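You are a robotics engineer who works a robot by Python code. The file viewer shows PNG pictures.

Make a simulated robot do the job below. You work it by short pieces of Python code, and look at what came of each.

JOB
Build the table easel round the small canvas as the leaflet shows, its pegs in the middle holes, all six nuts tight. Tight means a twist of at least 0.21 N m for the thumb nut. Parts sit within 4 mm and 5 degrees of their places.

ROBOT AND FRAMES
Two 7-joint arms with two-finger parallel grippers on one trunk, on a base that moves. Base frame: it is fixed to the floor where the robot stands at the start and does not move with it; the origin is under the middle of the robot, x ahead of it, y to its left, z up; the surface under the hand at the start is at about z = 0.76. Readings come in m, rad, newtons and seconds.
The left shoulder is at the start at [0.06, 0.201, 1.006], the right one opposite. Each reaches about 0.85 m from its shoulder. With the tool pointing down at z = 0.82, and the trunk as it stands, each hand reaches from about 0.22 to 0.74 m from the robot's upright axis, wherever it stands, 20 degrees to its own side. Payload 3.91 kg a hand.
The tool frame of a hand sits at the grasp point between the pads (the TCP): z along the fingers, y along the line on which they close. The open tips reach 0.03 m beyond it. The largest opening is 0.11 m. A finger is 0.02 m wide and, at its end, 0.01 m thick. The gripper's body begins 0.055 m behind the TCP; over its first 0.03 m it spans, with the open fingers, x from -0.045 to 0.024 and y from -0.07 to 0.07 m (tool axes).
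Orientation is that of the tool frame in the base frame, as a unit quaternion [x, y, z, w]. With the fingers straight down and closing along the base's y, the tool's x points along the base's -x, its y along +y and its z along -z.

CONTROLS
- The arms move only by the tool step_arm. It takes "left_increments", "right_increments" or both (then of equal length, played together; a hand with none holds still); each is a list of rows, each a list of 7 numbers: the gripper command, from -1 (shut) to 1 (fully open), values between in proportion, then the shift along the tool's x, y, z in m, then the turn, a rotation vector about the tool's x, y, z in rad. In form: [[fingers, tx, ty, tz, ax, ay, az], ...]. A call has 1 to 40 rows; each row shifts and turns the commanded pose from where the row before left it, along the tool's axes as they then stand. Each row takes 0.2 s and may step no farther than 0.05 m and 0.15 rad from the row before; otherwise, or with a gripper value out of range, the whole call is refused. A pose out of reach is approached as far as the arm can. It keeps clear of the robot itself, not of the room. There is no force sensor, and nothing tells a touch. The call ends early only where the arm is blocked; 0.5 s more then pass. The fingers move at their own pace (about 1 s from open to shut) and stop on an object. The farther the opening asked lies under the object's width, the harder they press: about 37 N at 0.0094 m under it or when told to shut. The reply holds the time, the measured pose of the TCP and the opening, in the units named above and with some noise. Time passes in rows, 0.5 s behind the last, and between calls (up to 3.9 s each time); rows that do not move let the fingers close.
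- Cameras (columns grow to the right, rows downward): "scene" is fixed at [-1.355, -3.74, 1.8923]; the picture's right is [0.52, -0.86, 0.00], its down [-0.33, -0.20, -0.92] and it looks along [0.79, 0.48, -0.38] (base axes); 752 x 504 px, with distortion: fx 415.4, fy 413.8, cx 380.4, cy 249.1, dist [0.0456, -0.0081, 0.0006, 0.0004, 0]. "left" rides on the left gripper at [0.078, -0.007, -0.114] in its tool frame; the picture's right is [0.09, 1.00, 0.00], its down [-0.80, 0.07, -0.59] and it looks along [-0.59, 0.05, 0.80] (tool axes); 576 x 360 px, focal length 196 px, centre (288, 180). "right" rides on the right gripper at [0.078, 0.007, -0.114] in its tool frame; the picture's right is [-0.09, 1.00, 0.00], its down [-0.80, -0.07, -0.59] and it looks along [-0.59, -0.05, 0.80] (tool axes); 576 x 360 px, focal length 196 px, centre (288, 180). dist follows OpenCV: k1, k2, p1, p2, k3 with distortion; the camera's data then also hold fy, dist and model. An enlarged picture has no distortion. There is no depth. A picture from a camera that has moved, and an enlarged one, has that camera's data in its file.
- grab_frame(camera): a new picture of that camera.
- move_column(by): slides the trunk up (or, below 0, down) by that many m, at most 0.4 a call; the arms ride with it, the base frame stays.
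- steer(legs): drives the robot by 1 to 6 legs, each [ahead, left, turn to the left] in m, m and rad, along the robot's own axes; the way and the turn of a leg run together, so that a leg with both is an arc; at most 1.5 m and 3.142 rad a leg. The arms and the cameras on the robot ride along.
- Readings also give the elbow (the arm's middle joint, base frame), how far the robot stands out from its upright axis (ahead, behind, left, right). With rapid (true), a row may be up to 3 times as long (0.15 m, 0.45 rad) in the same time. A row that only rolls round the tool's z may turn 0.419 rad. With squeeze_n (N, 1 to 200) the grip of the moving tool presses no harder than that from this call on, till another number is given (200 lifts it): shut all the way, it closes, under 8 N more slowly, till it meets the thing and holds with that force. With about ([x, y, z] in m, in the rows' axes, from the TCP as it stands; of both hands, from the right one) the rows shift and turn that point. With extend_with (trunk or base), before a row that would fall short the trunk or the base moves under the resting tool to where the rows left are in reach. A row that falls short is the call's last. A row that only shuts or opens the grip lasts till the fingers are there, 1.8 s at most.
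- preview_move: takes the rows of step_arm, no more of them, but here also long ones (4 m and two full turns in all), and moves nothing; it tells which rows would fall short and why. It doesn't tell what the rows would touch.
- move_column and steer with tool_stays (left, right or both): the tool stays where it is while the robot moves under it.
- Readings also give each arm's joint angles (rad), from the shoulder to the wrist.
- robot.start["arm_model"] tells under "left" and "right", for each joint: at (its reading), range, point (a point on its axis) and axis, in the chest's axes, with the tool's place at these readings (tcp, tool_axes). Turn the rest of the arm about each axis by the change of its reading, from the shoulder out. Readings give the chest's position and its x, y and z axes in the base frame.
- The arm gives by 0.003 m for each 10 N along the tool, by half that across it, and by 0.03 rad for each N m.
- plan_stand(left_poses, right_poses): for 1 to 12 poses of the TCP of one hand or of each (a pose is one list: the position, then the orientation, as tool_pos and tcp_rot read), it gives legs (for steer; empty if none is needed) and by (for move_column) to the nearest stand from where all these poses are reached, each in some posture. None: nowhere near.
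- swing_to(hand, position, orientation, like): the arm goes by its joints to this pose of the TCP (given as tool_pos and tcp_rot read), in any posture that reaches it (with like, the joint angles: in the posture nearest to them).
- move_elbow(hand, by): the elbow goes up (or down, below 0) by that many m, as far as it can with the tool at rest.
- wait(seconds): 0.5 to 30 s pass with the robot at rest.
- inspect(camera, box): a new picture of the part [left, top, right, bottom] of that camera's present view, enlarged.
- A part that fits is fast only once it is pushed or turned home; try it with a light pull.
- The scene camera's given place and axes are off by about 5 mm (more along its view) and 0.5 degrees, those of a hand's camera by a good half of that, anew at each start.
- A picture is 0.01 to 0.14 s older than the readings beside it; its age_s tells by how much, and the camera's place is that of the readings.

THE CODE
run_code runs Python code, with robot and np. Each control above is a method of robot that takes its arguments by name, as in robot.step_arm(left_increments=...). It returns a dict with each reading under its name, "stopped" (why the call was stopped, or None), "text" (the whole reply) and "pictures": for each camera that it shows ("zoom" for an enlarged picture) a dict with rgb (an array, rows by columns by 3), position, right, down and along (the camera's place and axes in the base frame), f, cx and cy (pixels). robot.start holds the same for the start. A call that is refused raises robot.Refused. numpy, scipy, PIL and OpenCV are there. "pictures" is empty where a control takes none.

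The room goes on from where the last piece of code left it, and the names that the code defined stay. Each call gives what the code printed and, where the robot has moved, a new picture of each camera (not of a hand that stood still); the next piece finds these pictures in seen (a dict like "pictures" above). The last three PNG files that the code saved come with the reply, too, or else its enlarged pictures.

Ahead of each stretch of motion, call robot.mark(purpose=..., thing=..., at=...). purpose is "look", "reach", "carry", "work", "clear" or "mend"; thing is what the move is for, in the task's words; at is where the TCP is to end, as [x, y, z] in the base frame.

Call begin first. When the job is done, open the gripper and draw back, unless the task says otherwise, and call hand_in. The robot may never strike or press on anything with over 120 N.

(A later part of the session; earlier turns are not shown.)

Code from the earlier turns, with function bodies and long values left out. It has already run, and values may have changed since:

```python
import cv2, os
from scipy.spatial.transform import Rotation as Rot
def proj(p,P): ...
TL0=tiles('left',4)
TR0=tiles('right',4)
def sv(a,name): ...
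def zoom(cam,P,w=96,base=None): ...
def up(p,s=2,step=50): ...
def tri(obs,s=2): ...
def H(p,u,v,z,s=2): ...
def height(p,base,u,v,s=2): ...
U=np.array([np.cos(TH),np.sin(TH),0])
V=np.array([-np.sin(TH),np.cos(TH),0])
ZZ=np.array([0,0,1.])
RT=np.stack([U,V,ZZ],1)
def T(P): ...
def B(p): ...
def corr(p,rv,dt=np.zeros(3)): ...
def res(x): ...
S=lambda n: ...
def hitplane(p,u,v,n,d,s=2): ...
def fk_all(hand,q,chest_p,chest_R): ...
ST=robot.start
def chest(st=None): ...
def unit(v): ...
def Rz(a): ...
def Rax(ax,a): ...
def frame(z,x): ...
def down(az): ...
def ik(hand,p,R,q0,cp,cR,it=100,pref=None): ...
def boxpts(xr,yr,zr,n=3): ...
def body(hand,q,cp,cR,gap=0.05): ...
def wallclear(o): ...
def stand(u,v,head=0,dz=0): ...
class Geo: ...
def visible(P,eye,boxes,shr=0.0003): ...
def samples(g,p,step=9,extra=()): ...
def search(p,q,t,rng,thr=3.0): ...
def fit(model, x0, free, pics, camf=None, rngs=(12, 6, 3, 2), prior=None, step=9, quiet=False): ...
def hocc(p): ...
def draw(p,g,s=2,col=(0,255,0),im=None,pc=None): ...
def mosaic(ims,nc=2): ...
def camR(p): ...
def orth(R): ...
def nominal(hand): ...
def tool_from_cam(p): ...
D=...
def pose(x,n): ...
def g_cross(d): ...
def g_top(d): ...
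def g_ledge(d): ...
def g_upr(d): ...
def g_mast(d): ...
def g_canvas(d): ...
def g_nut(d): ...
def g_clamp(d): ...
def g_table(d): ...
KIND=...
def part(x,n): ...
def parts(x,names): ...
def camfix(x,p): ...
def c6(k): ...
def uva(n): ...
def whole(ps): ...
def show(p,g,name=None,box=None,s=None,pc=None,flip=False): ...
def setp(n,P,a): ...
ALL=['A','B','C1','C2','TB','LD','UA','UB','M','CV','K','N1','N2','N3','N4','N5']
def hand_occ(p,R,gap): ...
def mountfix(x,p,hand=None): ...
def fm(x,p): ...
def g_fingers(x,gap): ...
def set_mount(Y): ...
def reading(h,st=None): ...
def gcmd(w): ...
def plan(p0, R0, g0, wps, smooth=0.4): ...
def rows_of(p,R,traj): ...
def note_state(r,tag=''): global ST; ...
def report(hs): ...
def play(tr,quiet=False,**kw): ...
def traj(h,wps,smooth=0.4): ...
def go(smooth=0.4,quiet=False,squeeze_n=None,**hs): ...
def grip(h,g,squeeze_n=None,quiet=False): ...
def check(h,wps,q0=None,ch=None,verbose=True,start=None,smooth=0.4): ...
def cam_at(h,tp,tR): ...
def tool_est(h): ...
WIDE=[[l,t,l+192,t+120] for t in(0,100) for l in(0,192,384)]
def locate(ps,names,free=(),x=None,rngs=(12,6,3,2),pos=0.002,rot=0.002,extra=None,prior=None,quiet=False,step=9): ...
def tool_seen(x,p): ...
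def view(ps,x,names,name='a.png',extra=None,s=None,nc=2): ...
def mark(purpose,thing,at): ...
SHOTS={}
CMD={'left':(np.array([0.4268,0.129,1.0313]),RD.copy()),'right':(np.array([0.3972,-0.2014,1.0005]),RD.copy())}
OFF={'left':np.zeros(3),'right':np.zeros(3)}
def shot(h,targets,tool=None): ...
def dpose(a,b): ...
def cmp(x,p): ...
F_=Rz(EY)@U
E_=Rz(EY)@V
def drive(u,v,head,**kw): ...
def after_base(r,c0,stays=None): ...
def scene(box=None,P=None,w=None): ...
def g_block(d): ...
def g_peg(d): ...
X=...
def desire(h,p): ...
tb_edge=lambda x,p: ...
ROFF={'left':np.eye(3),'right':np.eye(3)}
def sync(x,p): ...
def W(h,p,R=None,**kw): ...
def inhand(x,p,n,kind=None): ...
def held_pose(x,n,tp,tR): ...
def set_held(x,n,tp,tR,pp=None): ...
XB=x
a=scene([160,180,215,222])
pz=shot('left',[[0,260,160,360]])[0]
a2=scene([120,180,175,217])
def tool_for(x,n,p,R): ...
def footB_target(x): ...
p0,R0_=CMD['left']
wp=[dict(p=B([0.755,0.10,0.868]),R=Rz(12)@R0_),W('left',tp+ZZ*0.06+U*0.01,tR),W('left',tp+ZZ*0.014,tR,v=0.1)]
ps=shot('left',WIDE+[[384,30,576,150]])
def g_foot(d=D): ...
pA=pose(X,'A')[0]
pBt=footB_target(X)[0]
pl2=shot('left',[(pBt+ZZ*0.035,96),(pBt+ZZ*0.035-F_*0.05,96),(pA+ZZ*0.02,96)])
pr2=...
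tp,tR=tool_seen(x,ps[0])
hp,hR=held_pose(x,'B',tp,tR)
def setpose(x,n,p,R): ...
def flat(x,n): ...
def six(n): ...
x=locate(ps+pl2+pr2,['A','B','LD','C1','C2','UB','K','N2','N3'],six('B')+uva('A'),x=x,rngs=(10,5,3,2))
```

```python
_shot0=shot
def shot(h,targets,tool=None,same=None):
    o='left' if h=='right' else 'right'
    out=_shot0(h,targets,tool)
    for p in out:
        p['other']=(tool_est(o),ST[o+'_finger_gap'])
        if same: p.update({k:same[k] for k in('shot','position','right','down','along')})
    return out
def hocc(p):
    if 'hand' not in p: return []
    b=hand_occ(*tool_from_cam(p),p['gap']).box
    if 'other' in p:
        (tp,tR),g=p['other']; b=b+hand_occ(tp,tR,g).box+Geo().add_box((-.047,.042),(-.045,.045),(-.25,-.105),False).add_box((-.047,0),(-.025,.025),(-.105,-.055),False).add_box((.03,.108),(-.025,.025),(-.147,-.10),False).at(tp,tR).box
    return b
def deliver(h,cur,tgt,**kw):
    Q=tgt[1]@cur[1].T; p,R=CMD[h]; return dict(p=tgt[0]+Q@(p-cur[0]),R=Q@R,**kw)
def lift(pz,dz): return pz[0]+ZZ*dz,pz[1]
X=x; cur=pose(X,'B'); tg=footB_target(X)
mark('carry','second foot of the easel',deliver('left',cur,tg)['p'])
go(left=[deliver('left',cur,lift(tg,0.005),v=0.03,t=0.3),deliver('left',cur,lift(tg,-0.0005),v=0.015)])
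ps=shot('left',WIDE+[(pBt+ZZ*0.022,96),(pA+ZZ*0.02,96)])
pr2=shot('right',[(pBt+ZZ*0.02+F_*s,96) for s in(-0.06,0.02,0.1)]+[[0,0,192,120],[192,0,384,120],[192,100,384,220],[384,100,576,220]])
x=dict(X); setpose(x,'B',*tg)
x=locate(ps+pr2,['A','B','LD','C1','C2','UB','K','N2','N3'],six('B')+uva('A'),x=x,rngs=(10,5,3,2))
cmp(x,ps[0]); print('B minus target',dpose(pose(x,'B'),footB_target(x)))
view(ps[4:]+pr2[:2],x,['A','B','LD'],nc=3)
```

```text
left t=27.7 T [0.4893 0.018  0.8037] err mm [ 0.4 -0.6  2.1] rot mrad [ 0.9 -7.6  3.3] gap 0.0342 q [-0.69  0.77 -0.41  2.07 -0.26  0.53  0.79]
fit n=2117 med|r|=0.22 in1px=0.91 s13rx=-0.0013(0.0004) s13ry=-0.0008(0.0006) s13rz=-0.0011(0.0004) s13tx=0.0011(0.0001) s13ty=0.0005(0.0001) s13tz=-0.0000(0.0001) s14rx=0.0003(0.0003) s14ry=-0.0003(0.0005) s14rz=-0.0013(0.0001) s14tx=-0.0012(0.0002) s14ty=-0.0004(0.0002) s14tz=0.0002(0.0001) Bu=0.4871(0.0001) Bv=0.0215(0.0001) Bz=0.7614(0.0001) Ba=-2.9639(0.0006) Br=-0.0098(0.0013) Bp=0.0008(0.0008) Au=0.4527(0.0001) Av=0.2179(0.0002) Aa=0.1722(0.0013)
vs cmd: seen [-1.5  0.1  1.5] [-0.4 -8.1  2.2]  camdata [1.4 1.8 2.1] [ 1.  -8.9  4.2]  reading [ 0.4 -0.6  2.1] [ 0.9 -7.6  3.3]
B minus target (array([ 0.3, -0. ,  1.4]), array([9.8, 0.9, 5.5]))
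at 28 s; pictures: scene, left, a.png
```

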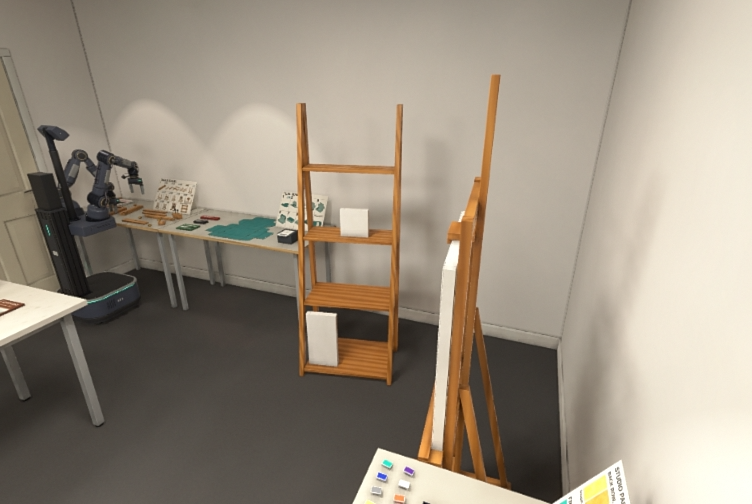

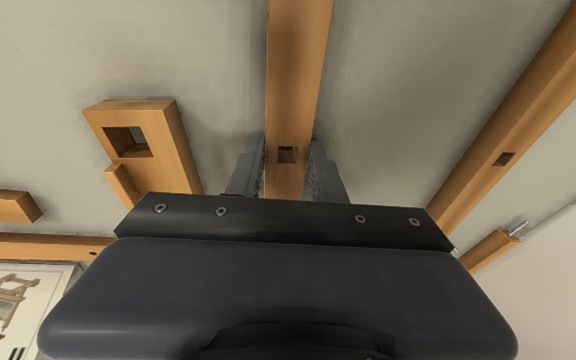

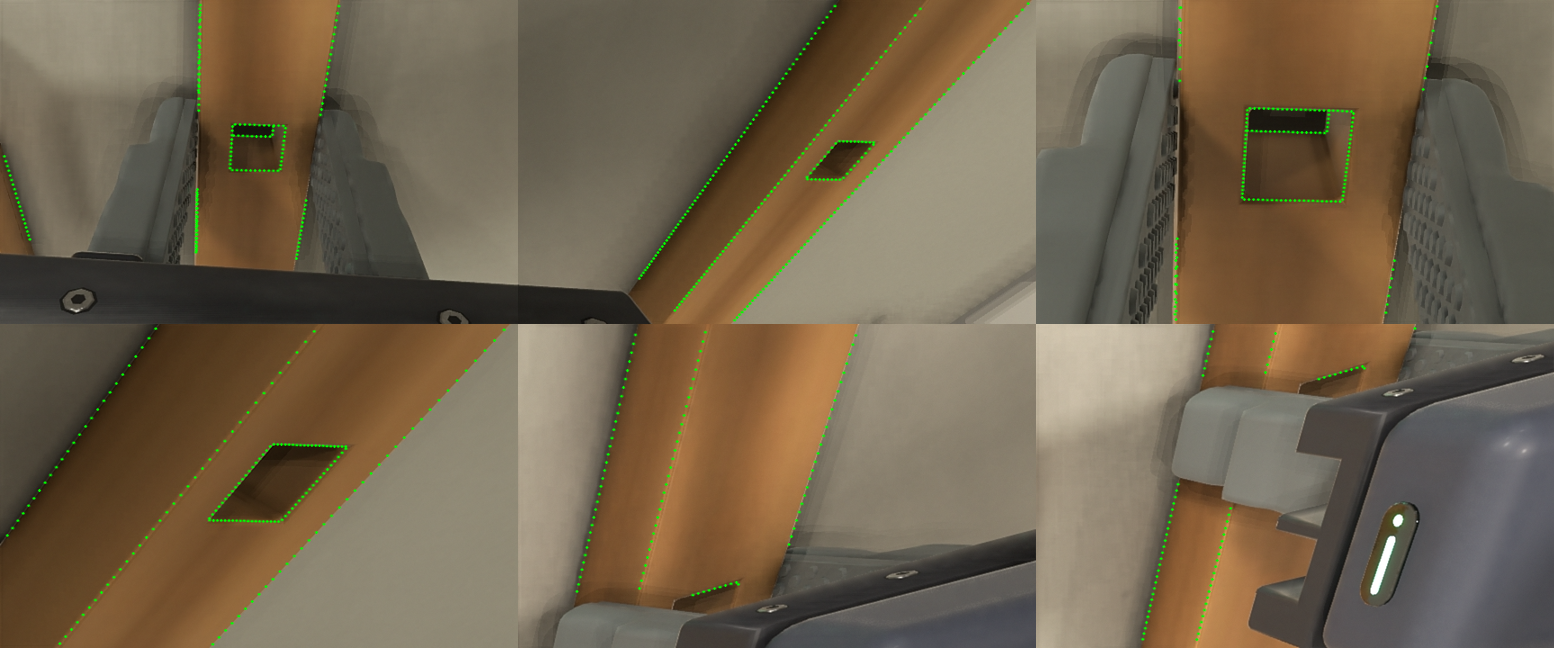

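```python
X=x; sync(x,ps[0]); sync(x,pr2[0])
cur=pose(X,'B'); tg=(cur[0]-ZZ*0.001,Rz(-0.23)@cur[1])
w0=deliver('left',cur,tg,t=0.3)
park=B([0.46,0.262,0.92])
wl=[w0,dict(g=0.05,gnow=1,t=0.6),dict(p=w0['p']+ZZ*0.06,v=0.15),dict(p=park,R=down(100),g=0.04)]
wr=[dict(t=0.9),dict(p=B([0.63,-0.20,0.985]),R=down(200),g=0.044,t=1.6)]
check('left',wl); check('right',wr)
mark('clear','second foot of the easel',park)
go(left=wl,right=wr)
pl_=shot('left',WIDE); pr_=shot('right',WIDE)
x=dict(X); flat(x,'B')
x=locate(pl_+pr_,['A','B','LD','C1','C2','M','UA','CV','N1'],uva('A')+uva('B')+uva('M'),x=x,rot=0.003)
cmp(x,pl_[0]); cmp(x,pr_[0]); print('B minus target',dpose(pose(x,'B'),footB_target(x)))
view(pl_,x,ALL,'a.png',nc=3); view(pr_,x,ALL,'b.png',nc=3)
```

```text
left rows 20 ik err 0.0001 wall 0.065 cam/left q end [ 0.01  0.11 -0.35  2.07 -0.38  0.88 -1.5 ]
   every row is in reach
right rows 15 ik err 0.0001 wall 0.224 wrist/back q end [-0.2   0.62  0.18  1.4  -0.45  1.28  0.14]
   every row is in reach
left t=33.1 T [0.4599 0.2627 0.9206] err mm [-0.1  0.7  0.6] rot mrad [ 8.5 -2.9  4. ] gap 0.0394 q [-0.02  0.09 -0.36  2.08 -0.39  0.89 -1.48]
right t=33.1 T [ 0.6259 -0.1999  0.9849] err mm [-4.1  0.1 -0.1] rot mrad [ 0.3 -4.  -3. ] gap 0.044 q [-0.2   0.6   0.17  1.42 -0.44  1.27  0.14]
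fit n=2244 med|r|=0.19 in1px=0.94 s15rx=-0.0031(0.0007) s15ry=-0.0011(0.0005) s15rz=-0.0014(0.0003) s15tx=0.0002(0.0002) s15ty=-0.0006(0.0002) s15tz=-0.0014(0.0002) s16rx=0.0015(0.0002) s16ry=-0.0019(0.0006) s16rz=-0.0004(0.0001) s16tx=-0.0026(0.0002) s16ty=-0.0008(0.0001) s16tz=0.0002(0.0001) Au=0.4527(0.0001) Av=0.2175(0.0001) Aa=0.1759(0.0007) Bu=0.4864(0.0001) Bv=0.0217(0.0001) Ba=-2.9663(0.0011) Mu=0.6331(0.0001) Mv=0.2041(0.0001) Ma=1.6190(0.0006)
vs cmd: seen [-1.4 -0.9  0.4] [ 5.2 -3.4  2.5]  camdata [1.7 0.7 2. ] [ 4.5 -5.3  2.7]  reading [-0.1  0.7  0.6] [ 8.5 -2.9  4. ]
vs cmd: seen [-5.5  0.4 -0.9] [ 1.4 -6.1 -3.4]  camdata [-2.5 -1.2 -1.5] [ 0.1 -3.9 -4.9]  reading [-4.1  0.1 -0.1] [ 0.3 -4.  -3. ]
B minus target (array([-1.2,  0.4,  0. ]), array([ 0. ,  0. , -0.6]))
at 33 s; pictures: scene, right, left, a.png, b.png
```

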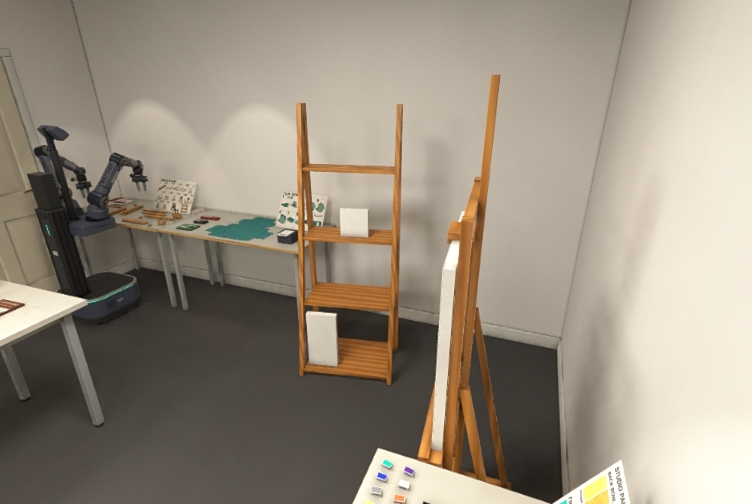

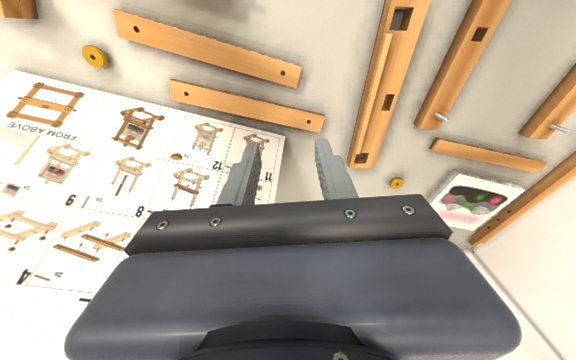

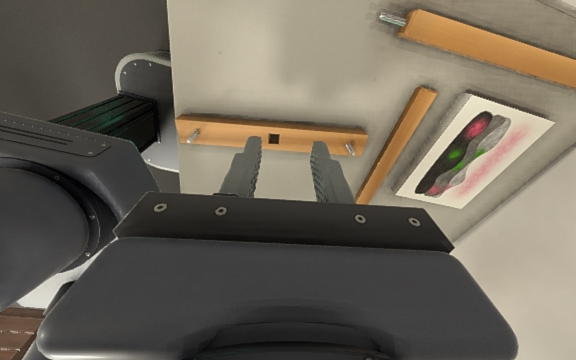

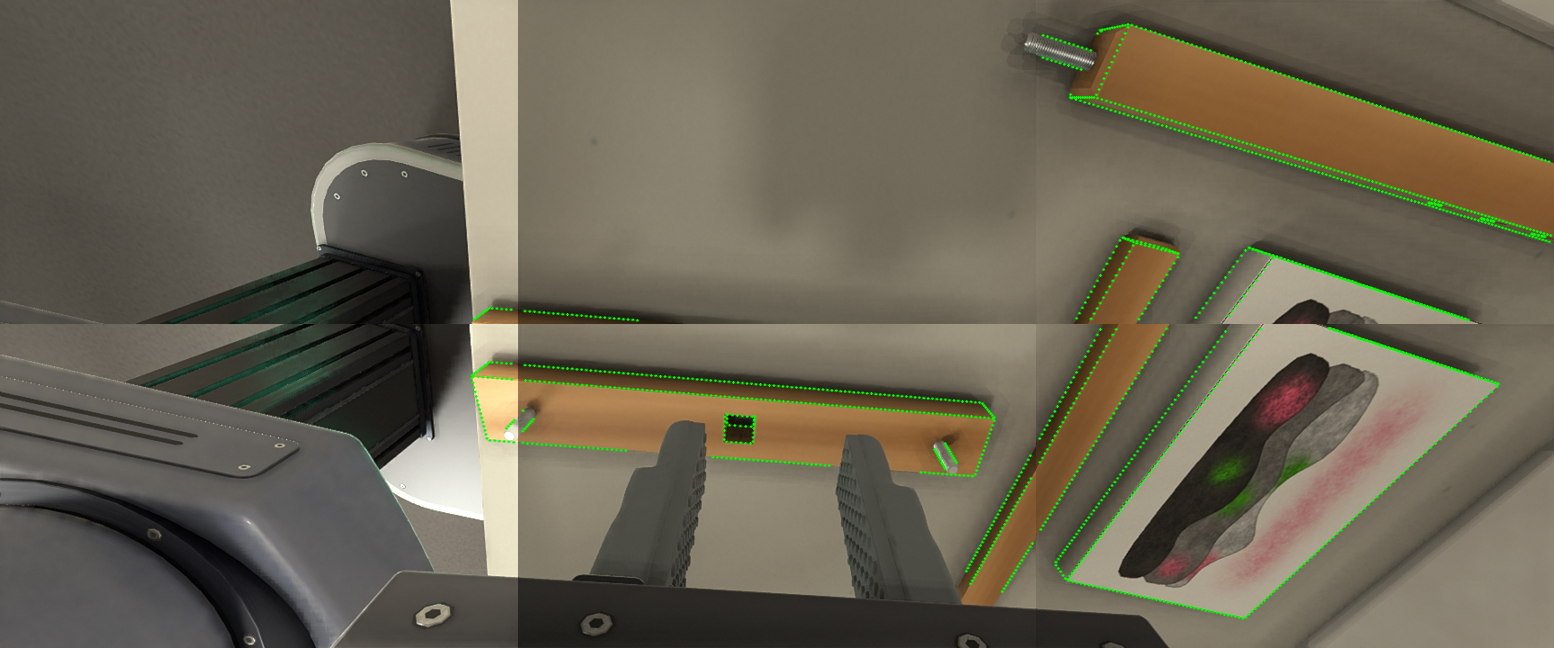

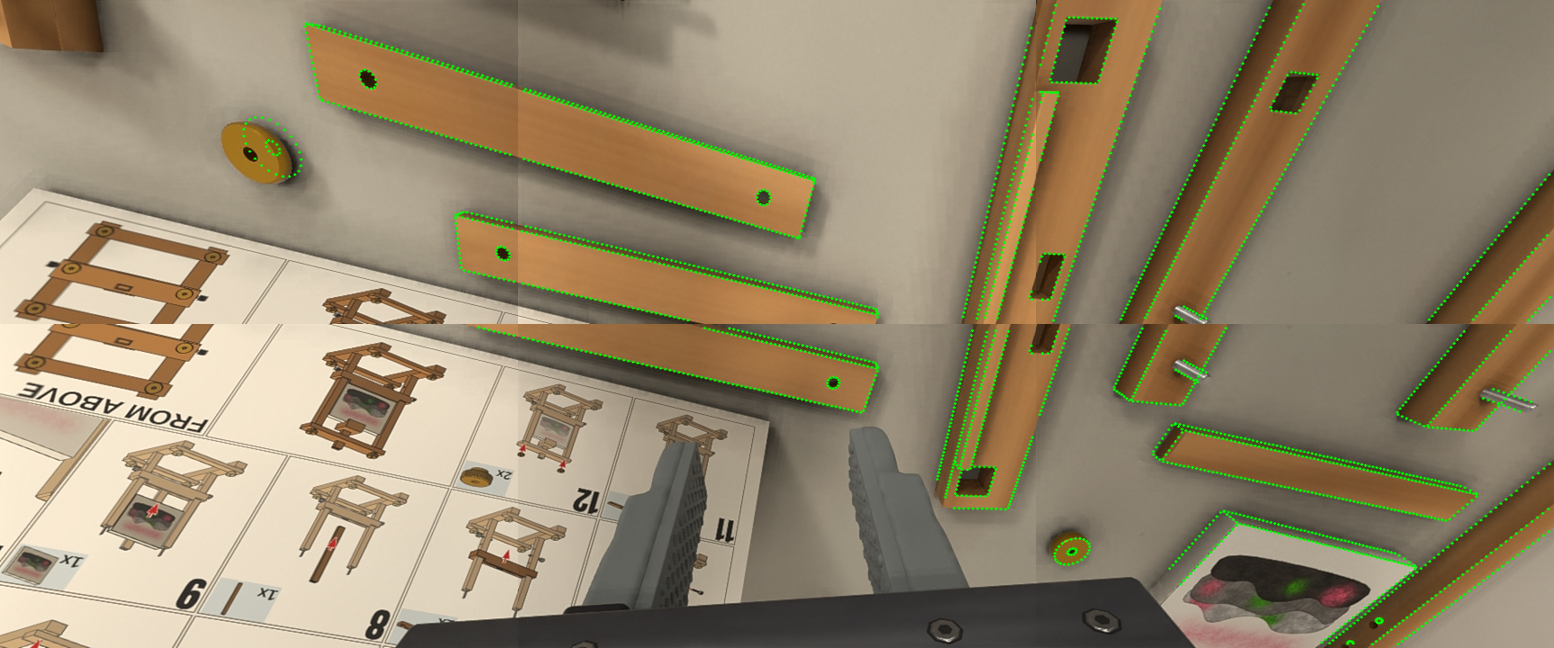

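```python
X=x; sync(x,pl_[0]); sync(x,pr_[0])
X.update(N5u=0.644,N5v=-0.472); X=fit(lambda x,p:part(x,'N5'),X,['N5u','N5v'],pr_,camf=camfix,step=5,rngs=(14,6,3))
lf=shot('right',[[l,t,l+96,t+60] for t in(64,118,172,226) for l in(0,90,180)],same=pr_[0])
lf=[camfix(X,p) for p in lf]
a=H(camfix(X,pr_[0]),36/0.9,188/0.9,0.763,1); b=H(camfix(X,pr_[4]),(770-518)/0.9,(420-324)/0.9,0.763,1); print(T(a),T(b))
def planeview(ps,o,ex,ey,w,h,res):
    xs=np.arange(0,w,res); ys=np.arange(h,0,-res); P=o+xs[None,:,None]*ex+ys[:,None,None]*ey
    out=np.zeros(P.shape[:2]+(3,),np.uint8); best=np.full(P.shape[:2],-1e9)
    for p in ps:
        uv,zz=proj(p,P); hh,ww=p['rgb'].shape[:2]
        m=np.minimum(np.minimum(uv[...,0],ww-uv[...,0]),np.minimum(uv[...,1],hh-uv[...,1])); m[zz<=0]=-1e9; ok=(m>0)&(m>best)
        im=cv2.remap(p['rgb'],(uv[...,0]-0.5).astype(np.float32),(uv[...,1]-0.5).astype(np.float32),cv2.INTER_CUBIC,borderMode=cv2.BORDER_REPLICATE); out[ok]=im[ok]; best[ok]=m[ok]
    return out
ex=unit(a-b); ey=np.cos(np.radians(22))*ZZ+np.sin(np.radians(22))*np.cross(ZZ,ex)
sv(planeview(lf,b,ex,ey,0.2,0.17,0.00016),'a.png'); sv(planeview(lf,b+0.17*ex,ex,ey,0.22,0.19,0.00018),'b.png')
# coverage
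us=np.arange(0.90,0.31,-0.004); vs=np.arange(0.43,-0.655,-0.004); UU,VV=np.meshgrid(us,vs,indexing='ij'); P=np.stack([UU,VV,np.full_like(UU,0.772)],-1).reshape(-1,3)@RT.T
seenm=np.zeros(len(P),bool); leaf=Geo().add_box((0,0.39),(0,0.25),(-0.002,0.002),False).at(b,np.stack([ex,ey,np.cross(ex,ey)],1))
for grp in [TL0[:12],TR0[:12]]+list(SHOTS.values()):
    for p in grp:
        q=camfix(X,p); uv,z=proj(q,P); ok=(z>0)&(uv[:,0]>0)&(uv[:,0]<576)&(uv[:,1]>0)&(uv[:,1]<360)
        idx=np.where(ok&~seenm)[0]; seenm[idx]=visible(P[idx],q['position'],hocc(q)+leaf.box)
im=(seenm.reshape(UU.shape)*255).astype(np.uint8); im=cv2.cvtColor(cv2.resize(im,None,fx=4,fy=4,interpolation=cv2.INTER_NEAREST),cv2.COLOR_GRAY2RGB)
for uu in np.arange(0.4,0.91,0.1): cv2.putText(im,'%.1f'%uu,(0,int((0.9-uu)*1000)+10),0,0.4,(255,0,0))
for vv in np.arange(-0.6,0.41,0.1): cv2.putText(im,'%.1f'%vv,(int((0.43-vv)*1000),580),0,0.4,(255,0,0))
sv(im,'c.png')
```

```text
fit n=16 med|r|=0.47 in1px=0.69 N5u=0.6424(0.0002) N5v=-0.4700(0.0002)
[ 0.6958 -0.6047  0.763 ] [ 0.694  -0.1854  0.763 ]
at 33 s; pictures: a.png, b.png, c.png
```

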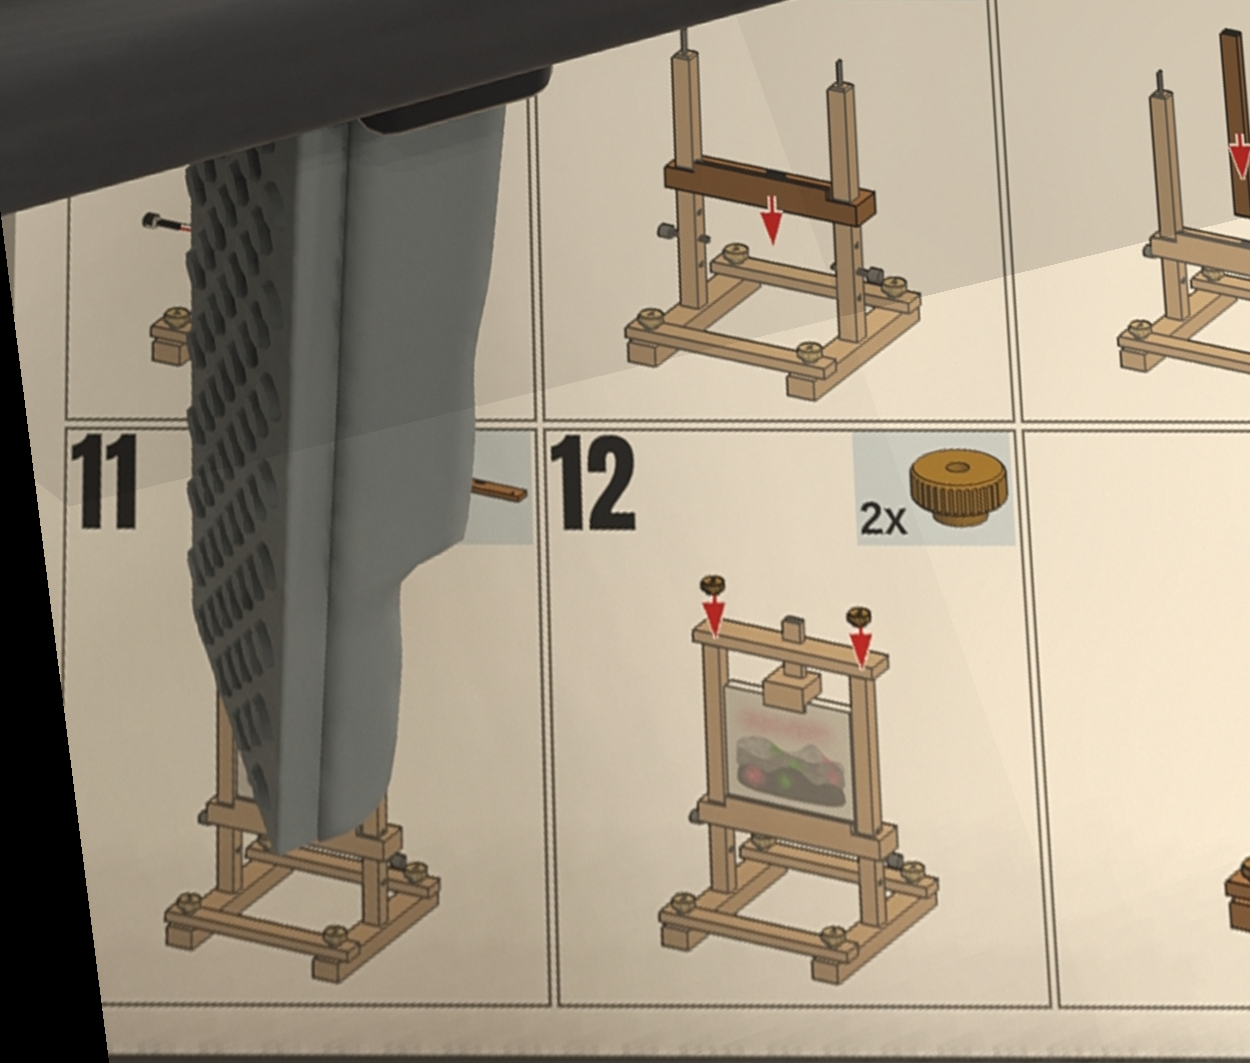

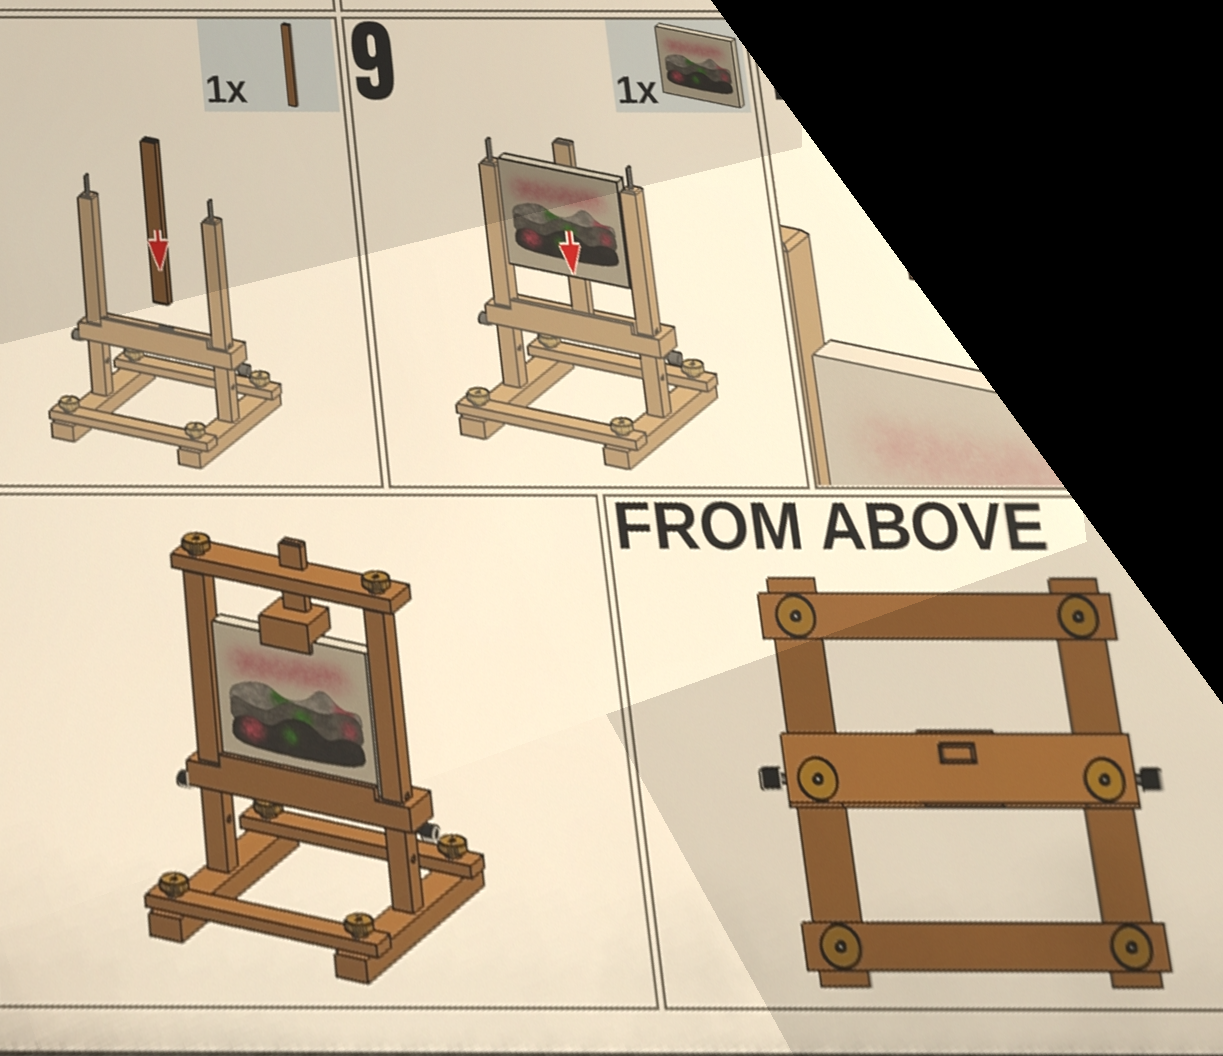

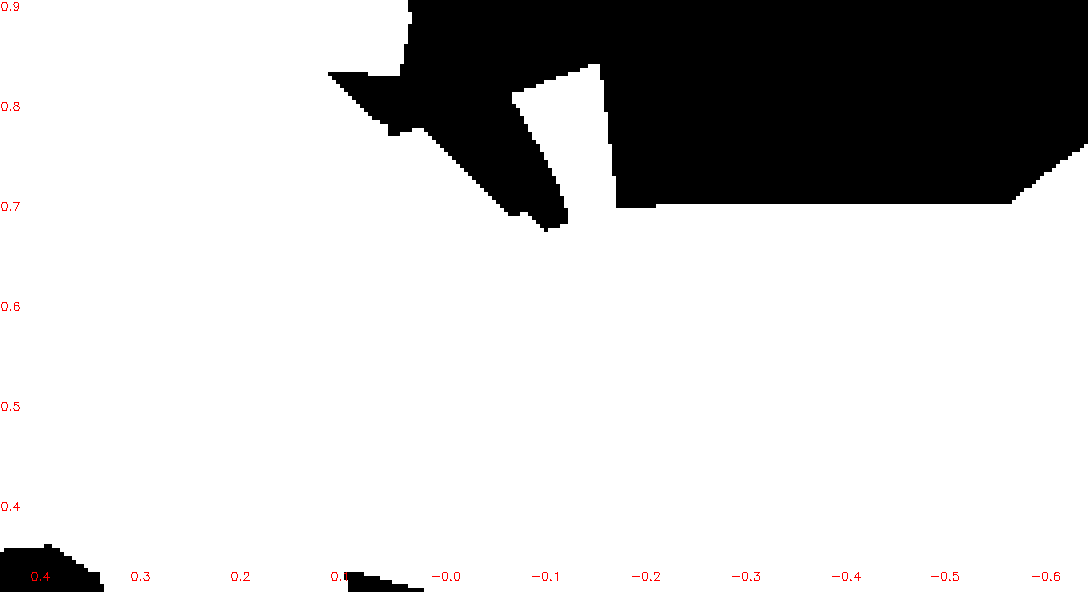

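```python
a=scene(P=B([0.34,0.36,0.77]),w=50); im=up(a,1.5)
for q in [(0.312,0.43),(0.312,0.33),(0.36,0.43),(0.36,0.33)]:
    cv2.circle(im,tuple((proj(a,B([*q,0.76]))[0]*1.5).astype(int)),4,(255,0,0),1)
sv(im,'a.png')
p1=shot('right',[[260,140,388,220]])[0]; sv(up(p1),'b.png')
p2=shot('left',[[140,0,300,100]])[0]; im=up(p2)
for q in [(0.312,0.36),(0.312,0.33),(0.36,0.36),(0.36,0.33)]:
    cv2.circle(im,tuple((proj(p2,B([*q,0.76]))[0]*2).astype(int)),4,(255,0,0),1)
sv(im,'c.png')
```

```text
at 33 s; pictures: a.png, b.png, c.png
```

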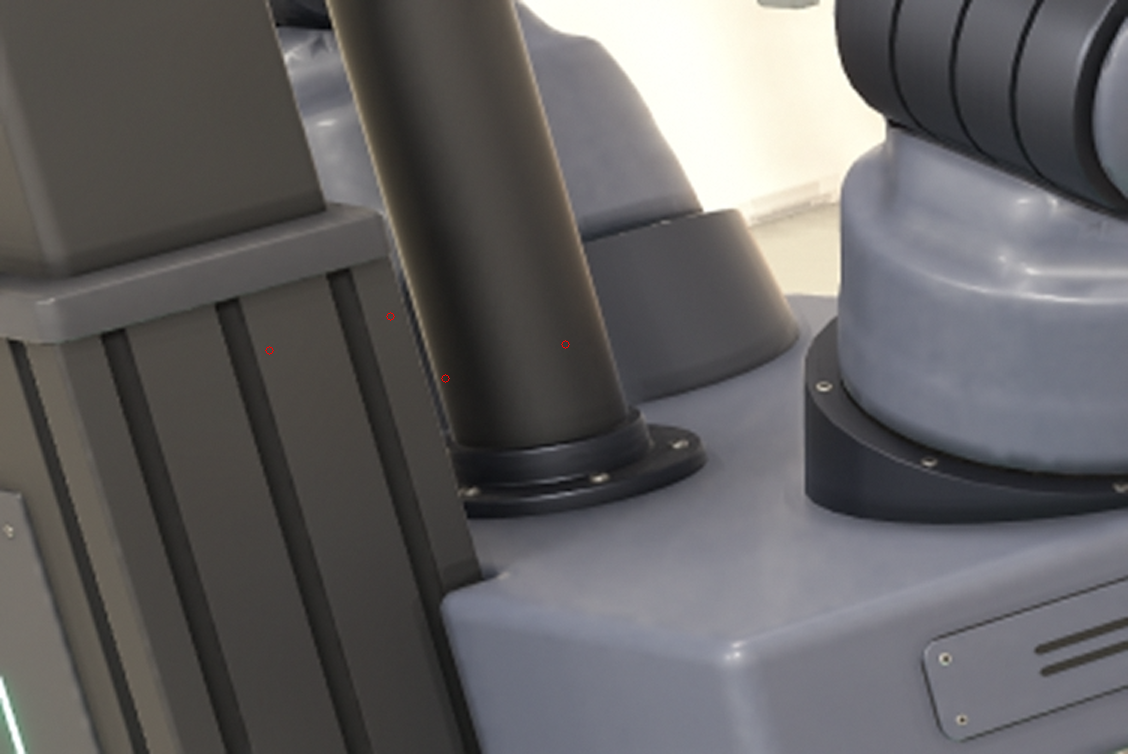

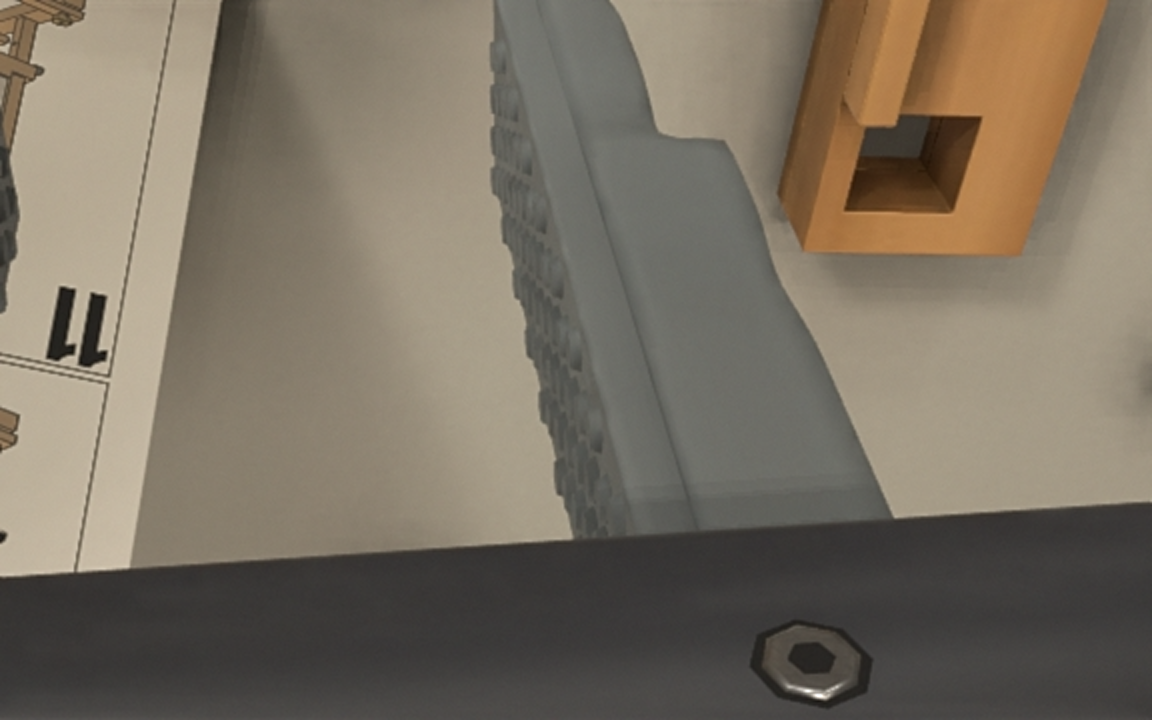

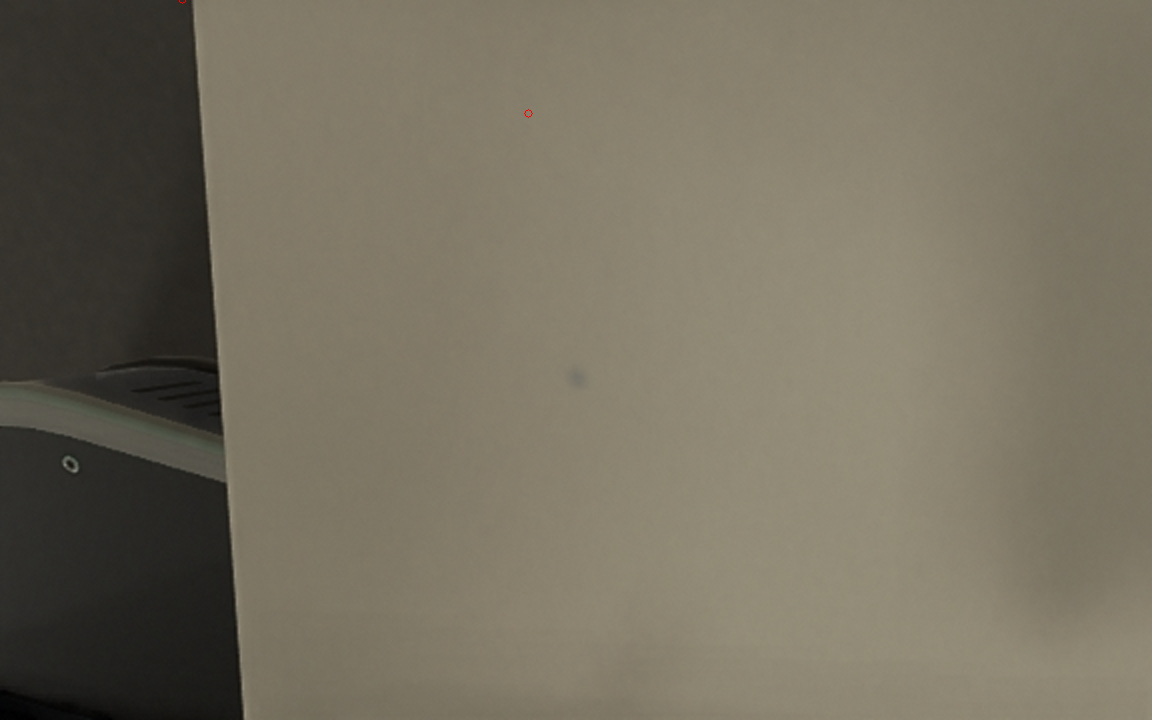

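```python
a=scene([160,180,215,222]); print([T(hitplane(a,u,v,V,-0.6047,1.5)) for u,v in[(597,618),(725,35)]])
def bar_grasp(x,n,off=0.018,tip=0.0025):
    p,R=pose(x,n); ax=R[:,0]*(-1 if R[:,0]@V>0 else 1)
    return p+ax*off+ZZ*(0.03+tip), frame(-ZZ,ax)
OFF['right']=B([-0.004,0.0004,-0.001]); ROFF['right']=np.eye(3)
gp,gR=bar_grasp(X,'C2')
wr=[W('right',gp+ZZ*0.05,gR,g=0.039,v=0.15)]
check('right',wr)
mark('reach','far cross bar',gp)
go(right=wr)
pr_=shot('right',WIDE)
x=locate(pr_,['C1','C2','UB','LD','N2','TB'],rot=0.003)
cmp(x,pr_[0]); view(pr_,x,ALL,'b.png',nc=3)
```

```text
[array([ 0.7008, -0.6047,  0.7648]), array([ 0.8437, -0.6047,  1.0261])]
right rows 12 ik err 0.0002 wall 0.186 hous/back q end [ 0.15  0.84  0.34  1.44 -0.71  1.05 -1.13]
   every row is in reach
right t=36.1 T [ 0.6615 -0.2714  0.8433] err mm [-2.5  0.4 -0.2] rot mrad [ 1.5  1.3 -1.5] gap 0.0389 q [ 0.15  0.83  0.33  1.44 -0.7   1.04 -1.13]
fit n=591 med|r|=0.35 in1px=0.94 s20rx=-0.0012(0.0009) s20ry=-0.0001(0.0004) s20rz=-0.0020(0.0003) s20tx=-0.0011(0.0001) s20ty=0.0005(0.0002) s20tz=0.0007(0.0001)
vs cmd: seen [-4.8  0.9 -0.4] [ 0.4  1.4 -3.4]  camdata [-2.8 -1.  -0.7] [ 2.7  2.7 -2.6]  reading [-2.5  0.4 -0.2] [ 1.5  1.3 -1.5]
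at 36 s; pictures: scene, right, b.png
```

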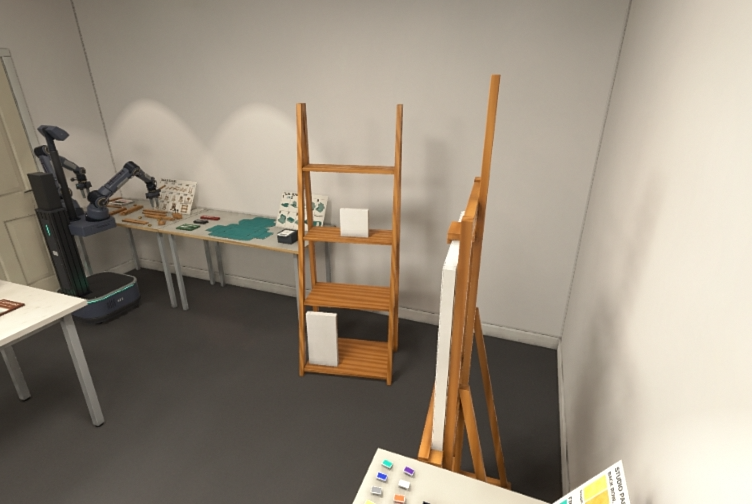

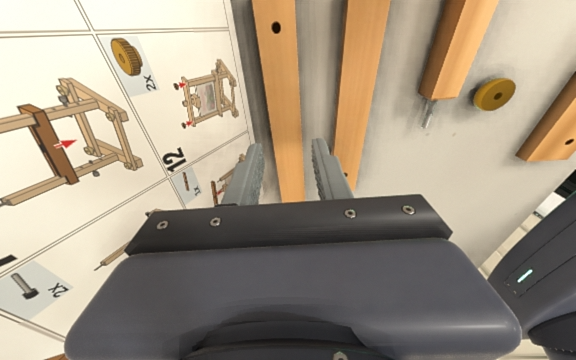

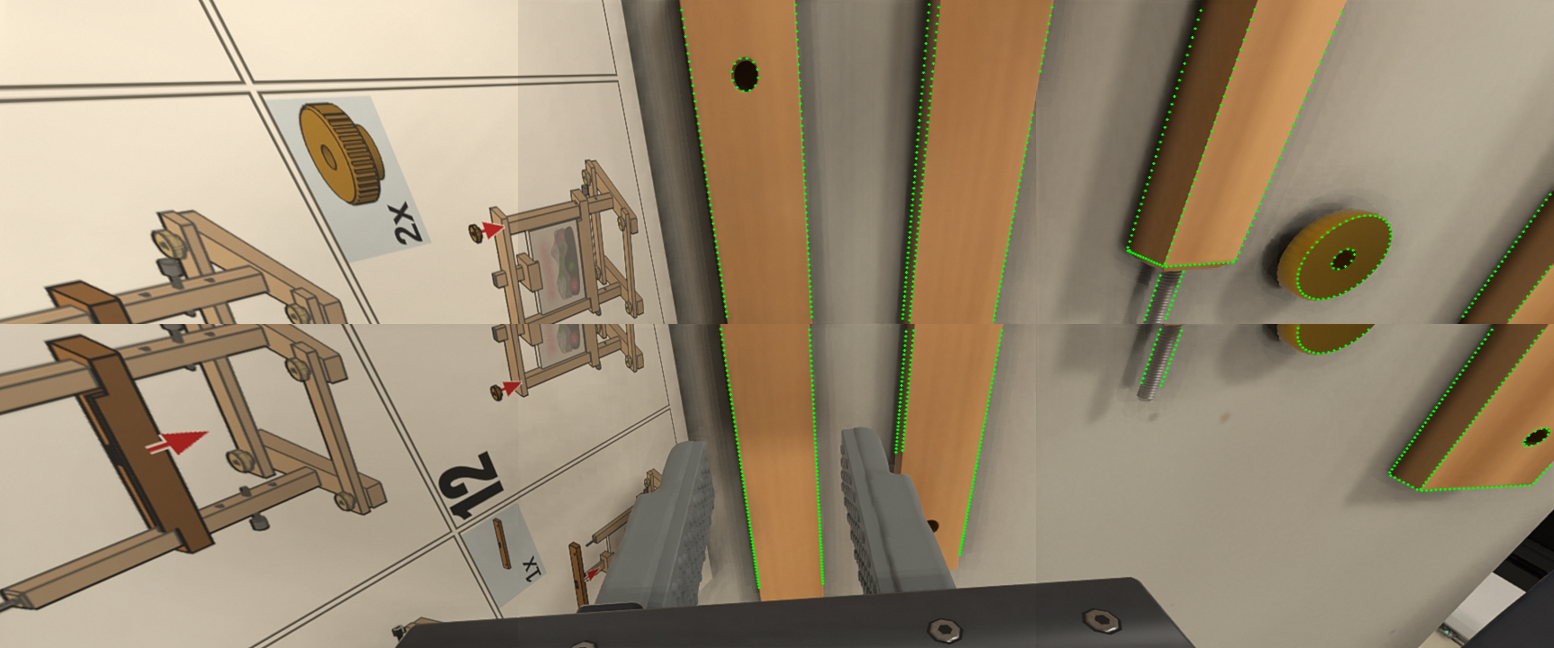

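```python
X=x; sync(x,pr_[0])
def stud(x,n,far):
    p,R=pose(x,n); f=R[:,0]*np.sign(R[:,0]@U); return p+f*x['fS']*(1 if far else -1)+ZZ*x['fH']
def bar_target(x,far):
    a,b=stud(x,'A',far),stud(x,'B',far); e=unit(a-b); return (a+b)/2,np.stack([e,np.cross(ZZ,e),ZZ],1)
mark('reach','far cross bar',gp)
go(right=[W('right',gp,gR,v=0.07)])
grip('right',0.0)
set_held(X,'C2',gp,gR)
tg=bar_target(X,1); tp,tR=tool_for(X,'C2',*tg)
wr=[W('right',gp+ZZ*0.068-U*0.008,v=0.15),W('right',tp+ZZ*0.05-E_*0.02,tR),W('right',tp+ZZ*0.032,tR,v=0.06)]
check('right',wr)
mark('carry','far cross bar',tp)
go(right=wr)
sA,sB=stud(X,'A',1),stud(X,'B',1)
pr_=shot('right',WIDE+[(sB+ZZ*0.04,96)]); pl_=shot('left',WIDE[1:3]+WIDE[4:]+[(sA+ZZ*0.035,96)])
x=dict(X); setpose(x,'C2',*lift(tg,0.032))
x=locate(pr_+pl_,['A','B','C2','M','LD','CV','N1','UA'],six('C2'),x=x,rot=0.003,rngs=(14,7,3,2))
cmp(x,pr_[0]); print('bar minus target',dpose(pose(x,'C2'),bar_target(x,1)))
view(pr_[:6],x,ALL,'a.png',nc=3); view([pr_[-1],pl_[-1]],x,ALL,'b.png')
```

```text
right t=37.6 T [ 0.6631 -0.2724  0.7923] err mm [-1.7 -0.1 -0.6] rot mrad [ 4.7  2.5 -7.7] gap 0.0389 q [ 0.16  0.92  0.29  1.44 -0.74  0.94 -1.11]
right t=38.5 T [ 0.6637 -0.272   0.7919] err mm [-1.1  0.3 -1. ] rot mrad [2.1 5.5 0.7] gap 0.0288 q [ 0.16  0.93  0.29  1.45 -0.74  0.94 -1.12]
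right rows 16 ik err 0.0001 wall 0.186 hous/back q end [-0.6   1.29  0.39  1.02 -0.68  1.22 -0.65]
   every row is in reach
right t=42.2 T [0.578  0.1191 0.8461] err mm [-2.5 -0.2  0.4] rot mrad [ 6.  -1.5  0.4] gap 0.0288 q [-0.6   1.28  0.39  1.03 -0.67  1.22 -0.64]
fit n=1829 med|r|=0.30 in1px=0.88 s21rx=-0.0016(0.0006) s21ry=-0.0026(0.0003) s21rz=-0.0027(0.0002) s21tx=0.0002(0.0001) s21ty=-0.0007(0.0001) s21tz=0.0002(0.0001) s22rx=-0.0022(0.0006) s22ry=-0.0009(0.0004) s22rz=-0.0012(0.0002) s22tx=-0.0001(0.0001) s22ty=0.0008(0.0002) s22tz=-0.0008(0.0001) C2u=0.5729(0.0001) C2v=0.1379(0.0000) C2z=0.8138(0.0001) C2a=1.7447(0.0004) C2r=0.0068(0.0046) C2p=-0.0019(0.0010)
vs cmd: seen [-4.3 -0.1 -0.3] [ 3.9 -3.7 -2.3]  camdata [-2.5 -0.2 -0.1] [ 4.4 -1.7 -2.7]  reading [-2.5 -0.2  0.4] [ 6.  -1.5  0.4]
bar minus target (array([ 0.2, -0.1, 33. ]), array([0.7, 7. , 3.7]))
at 42 s; pictures: scene, right, a.png, b.png
```

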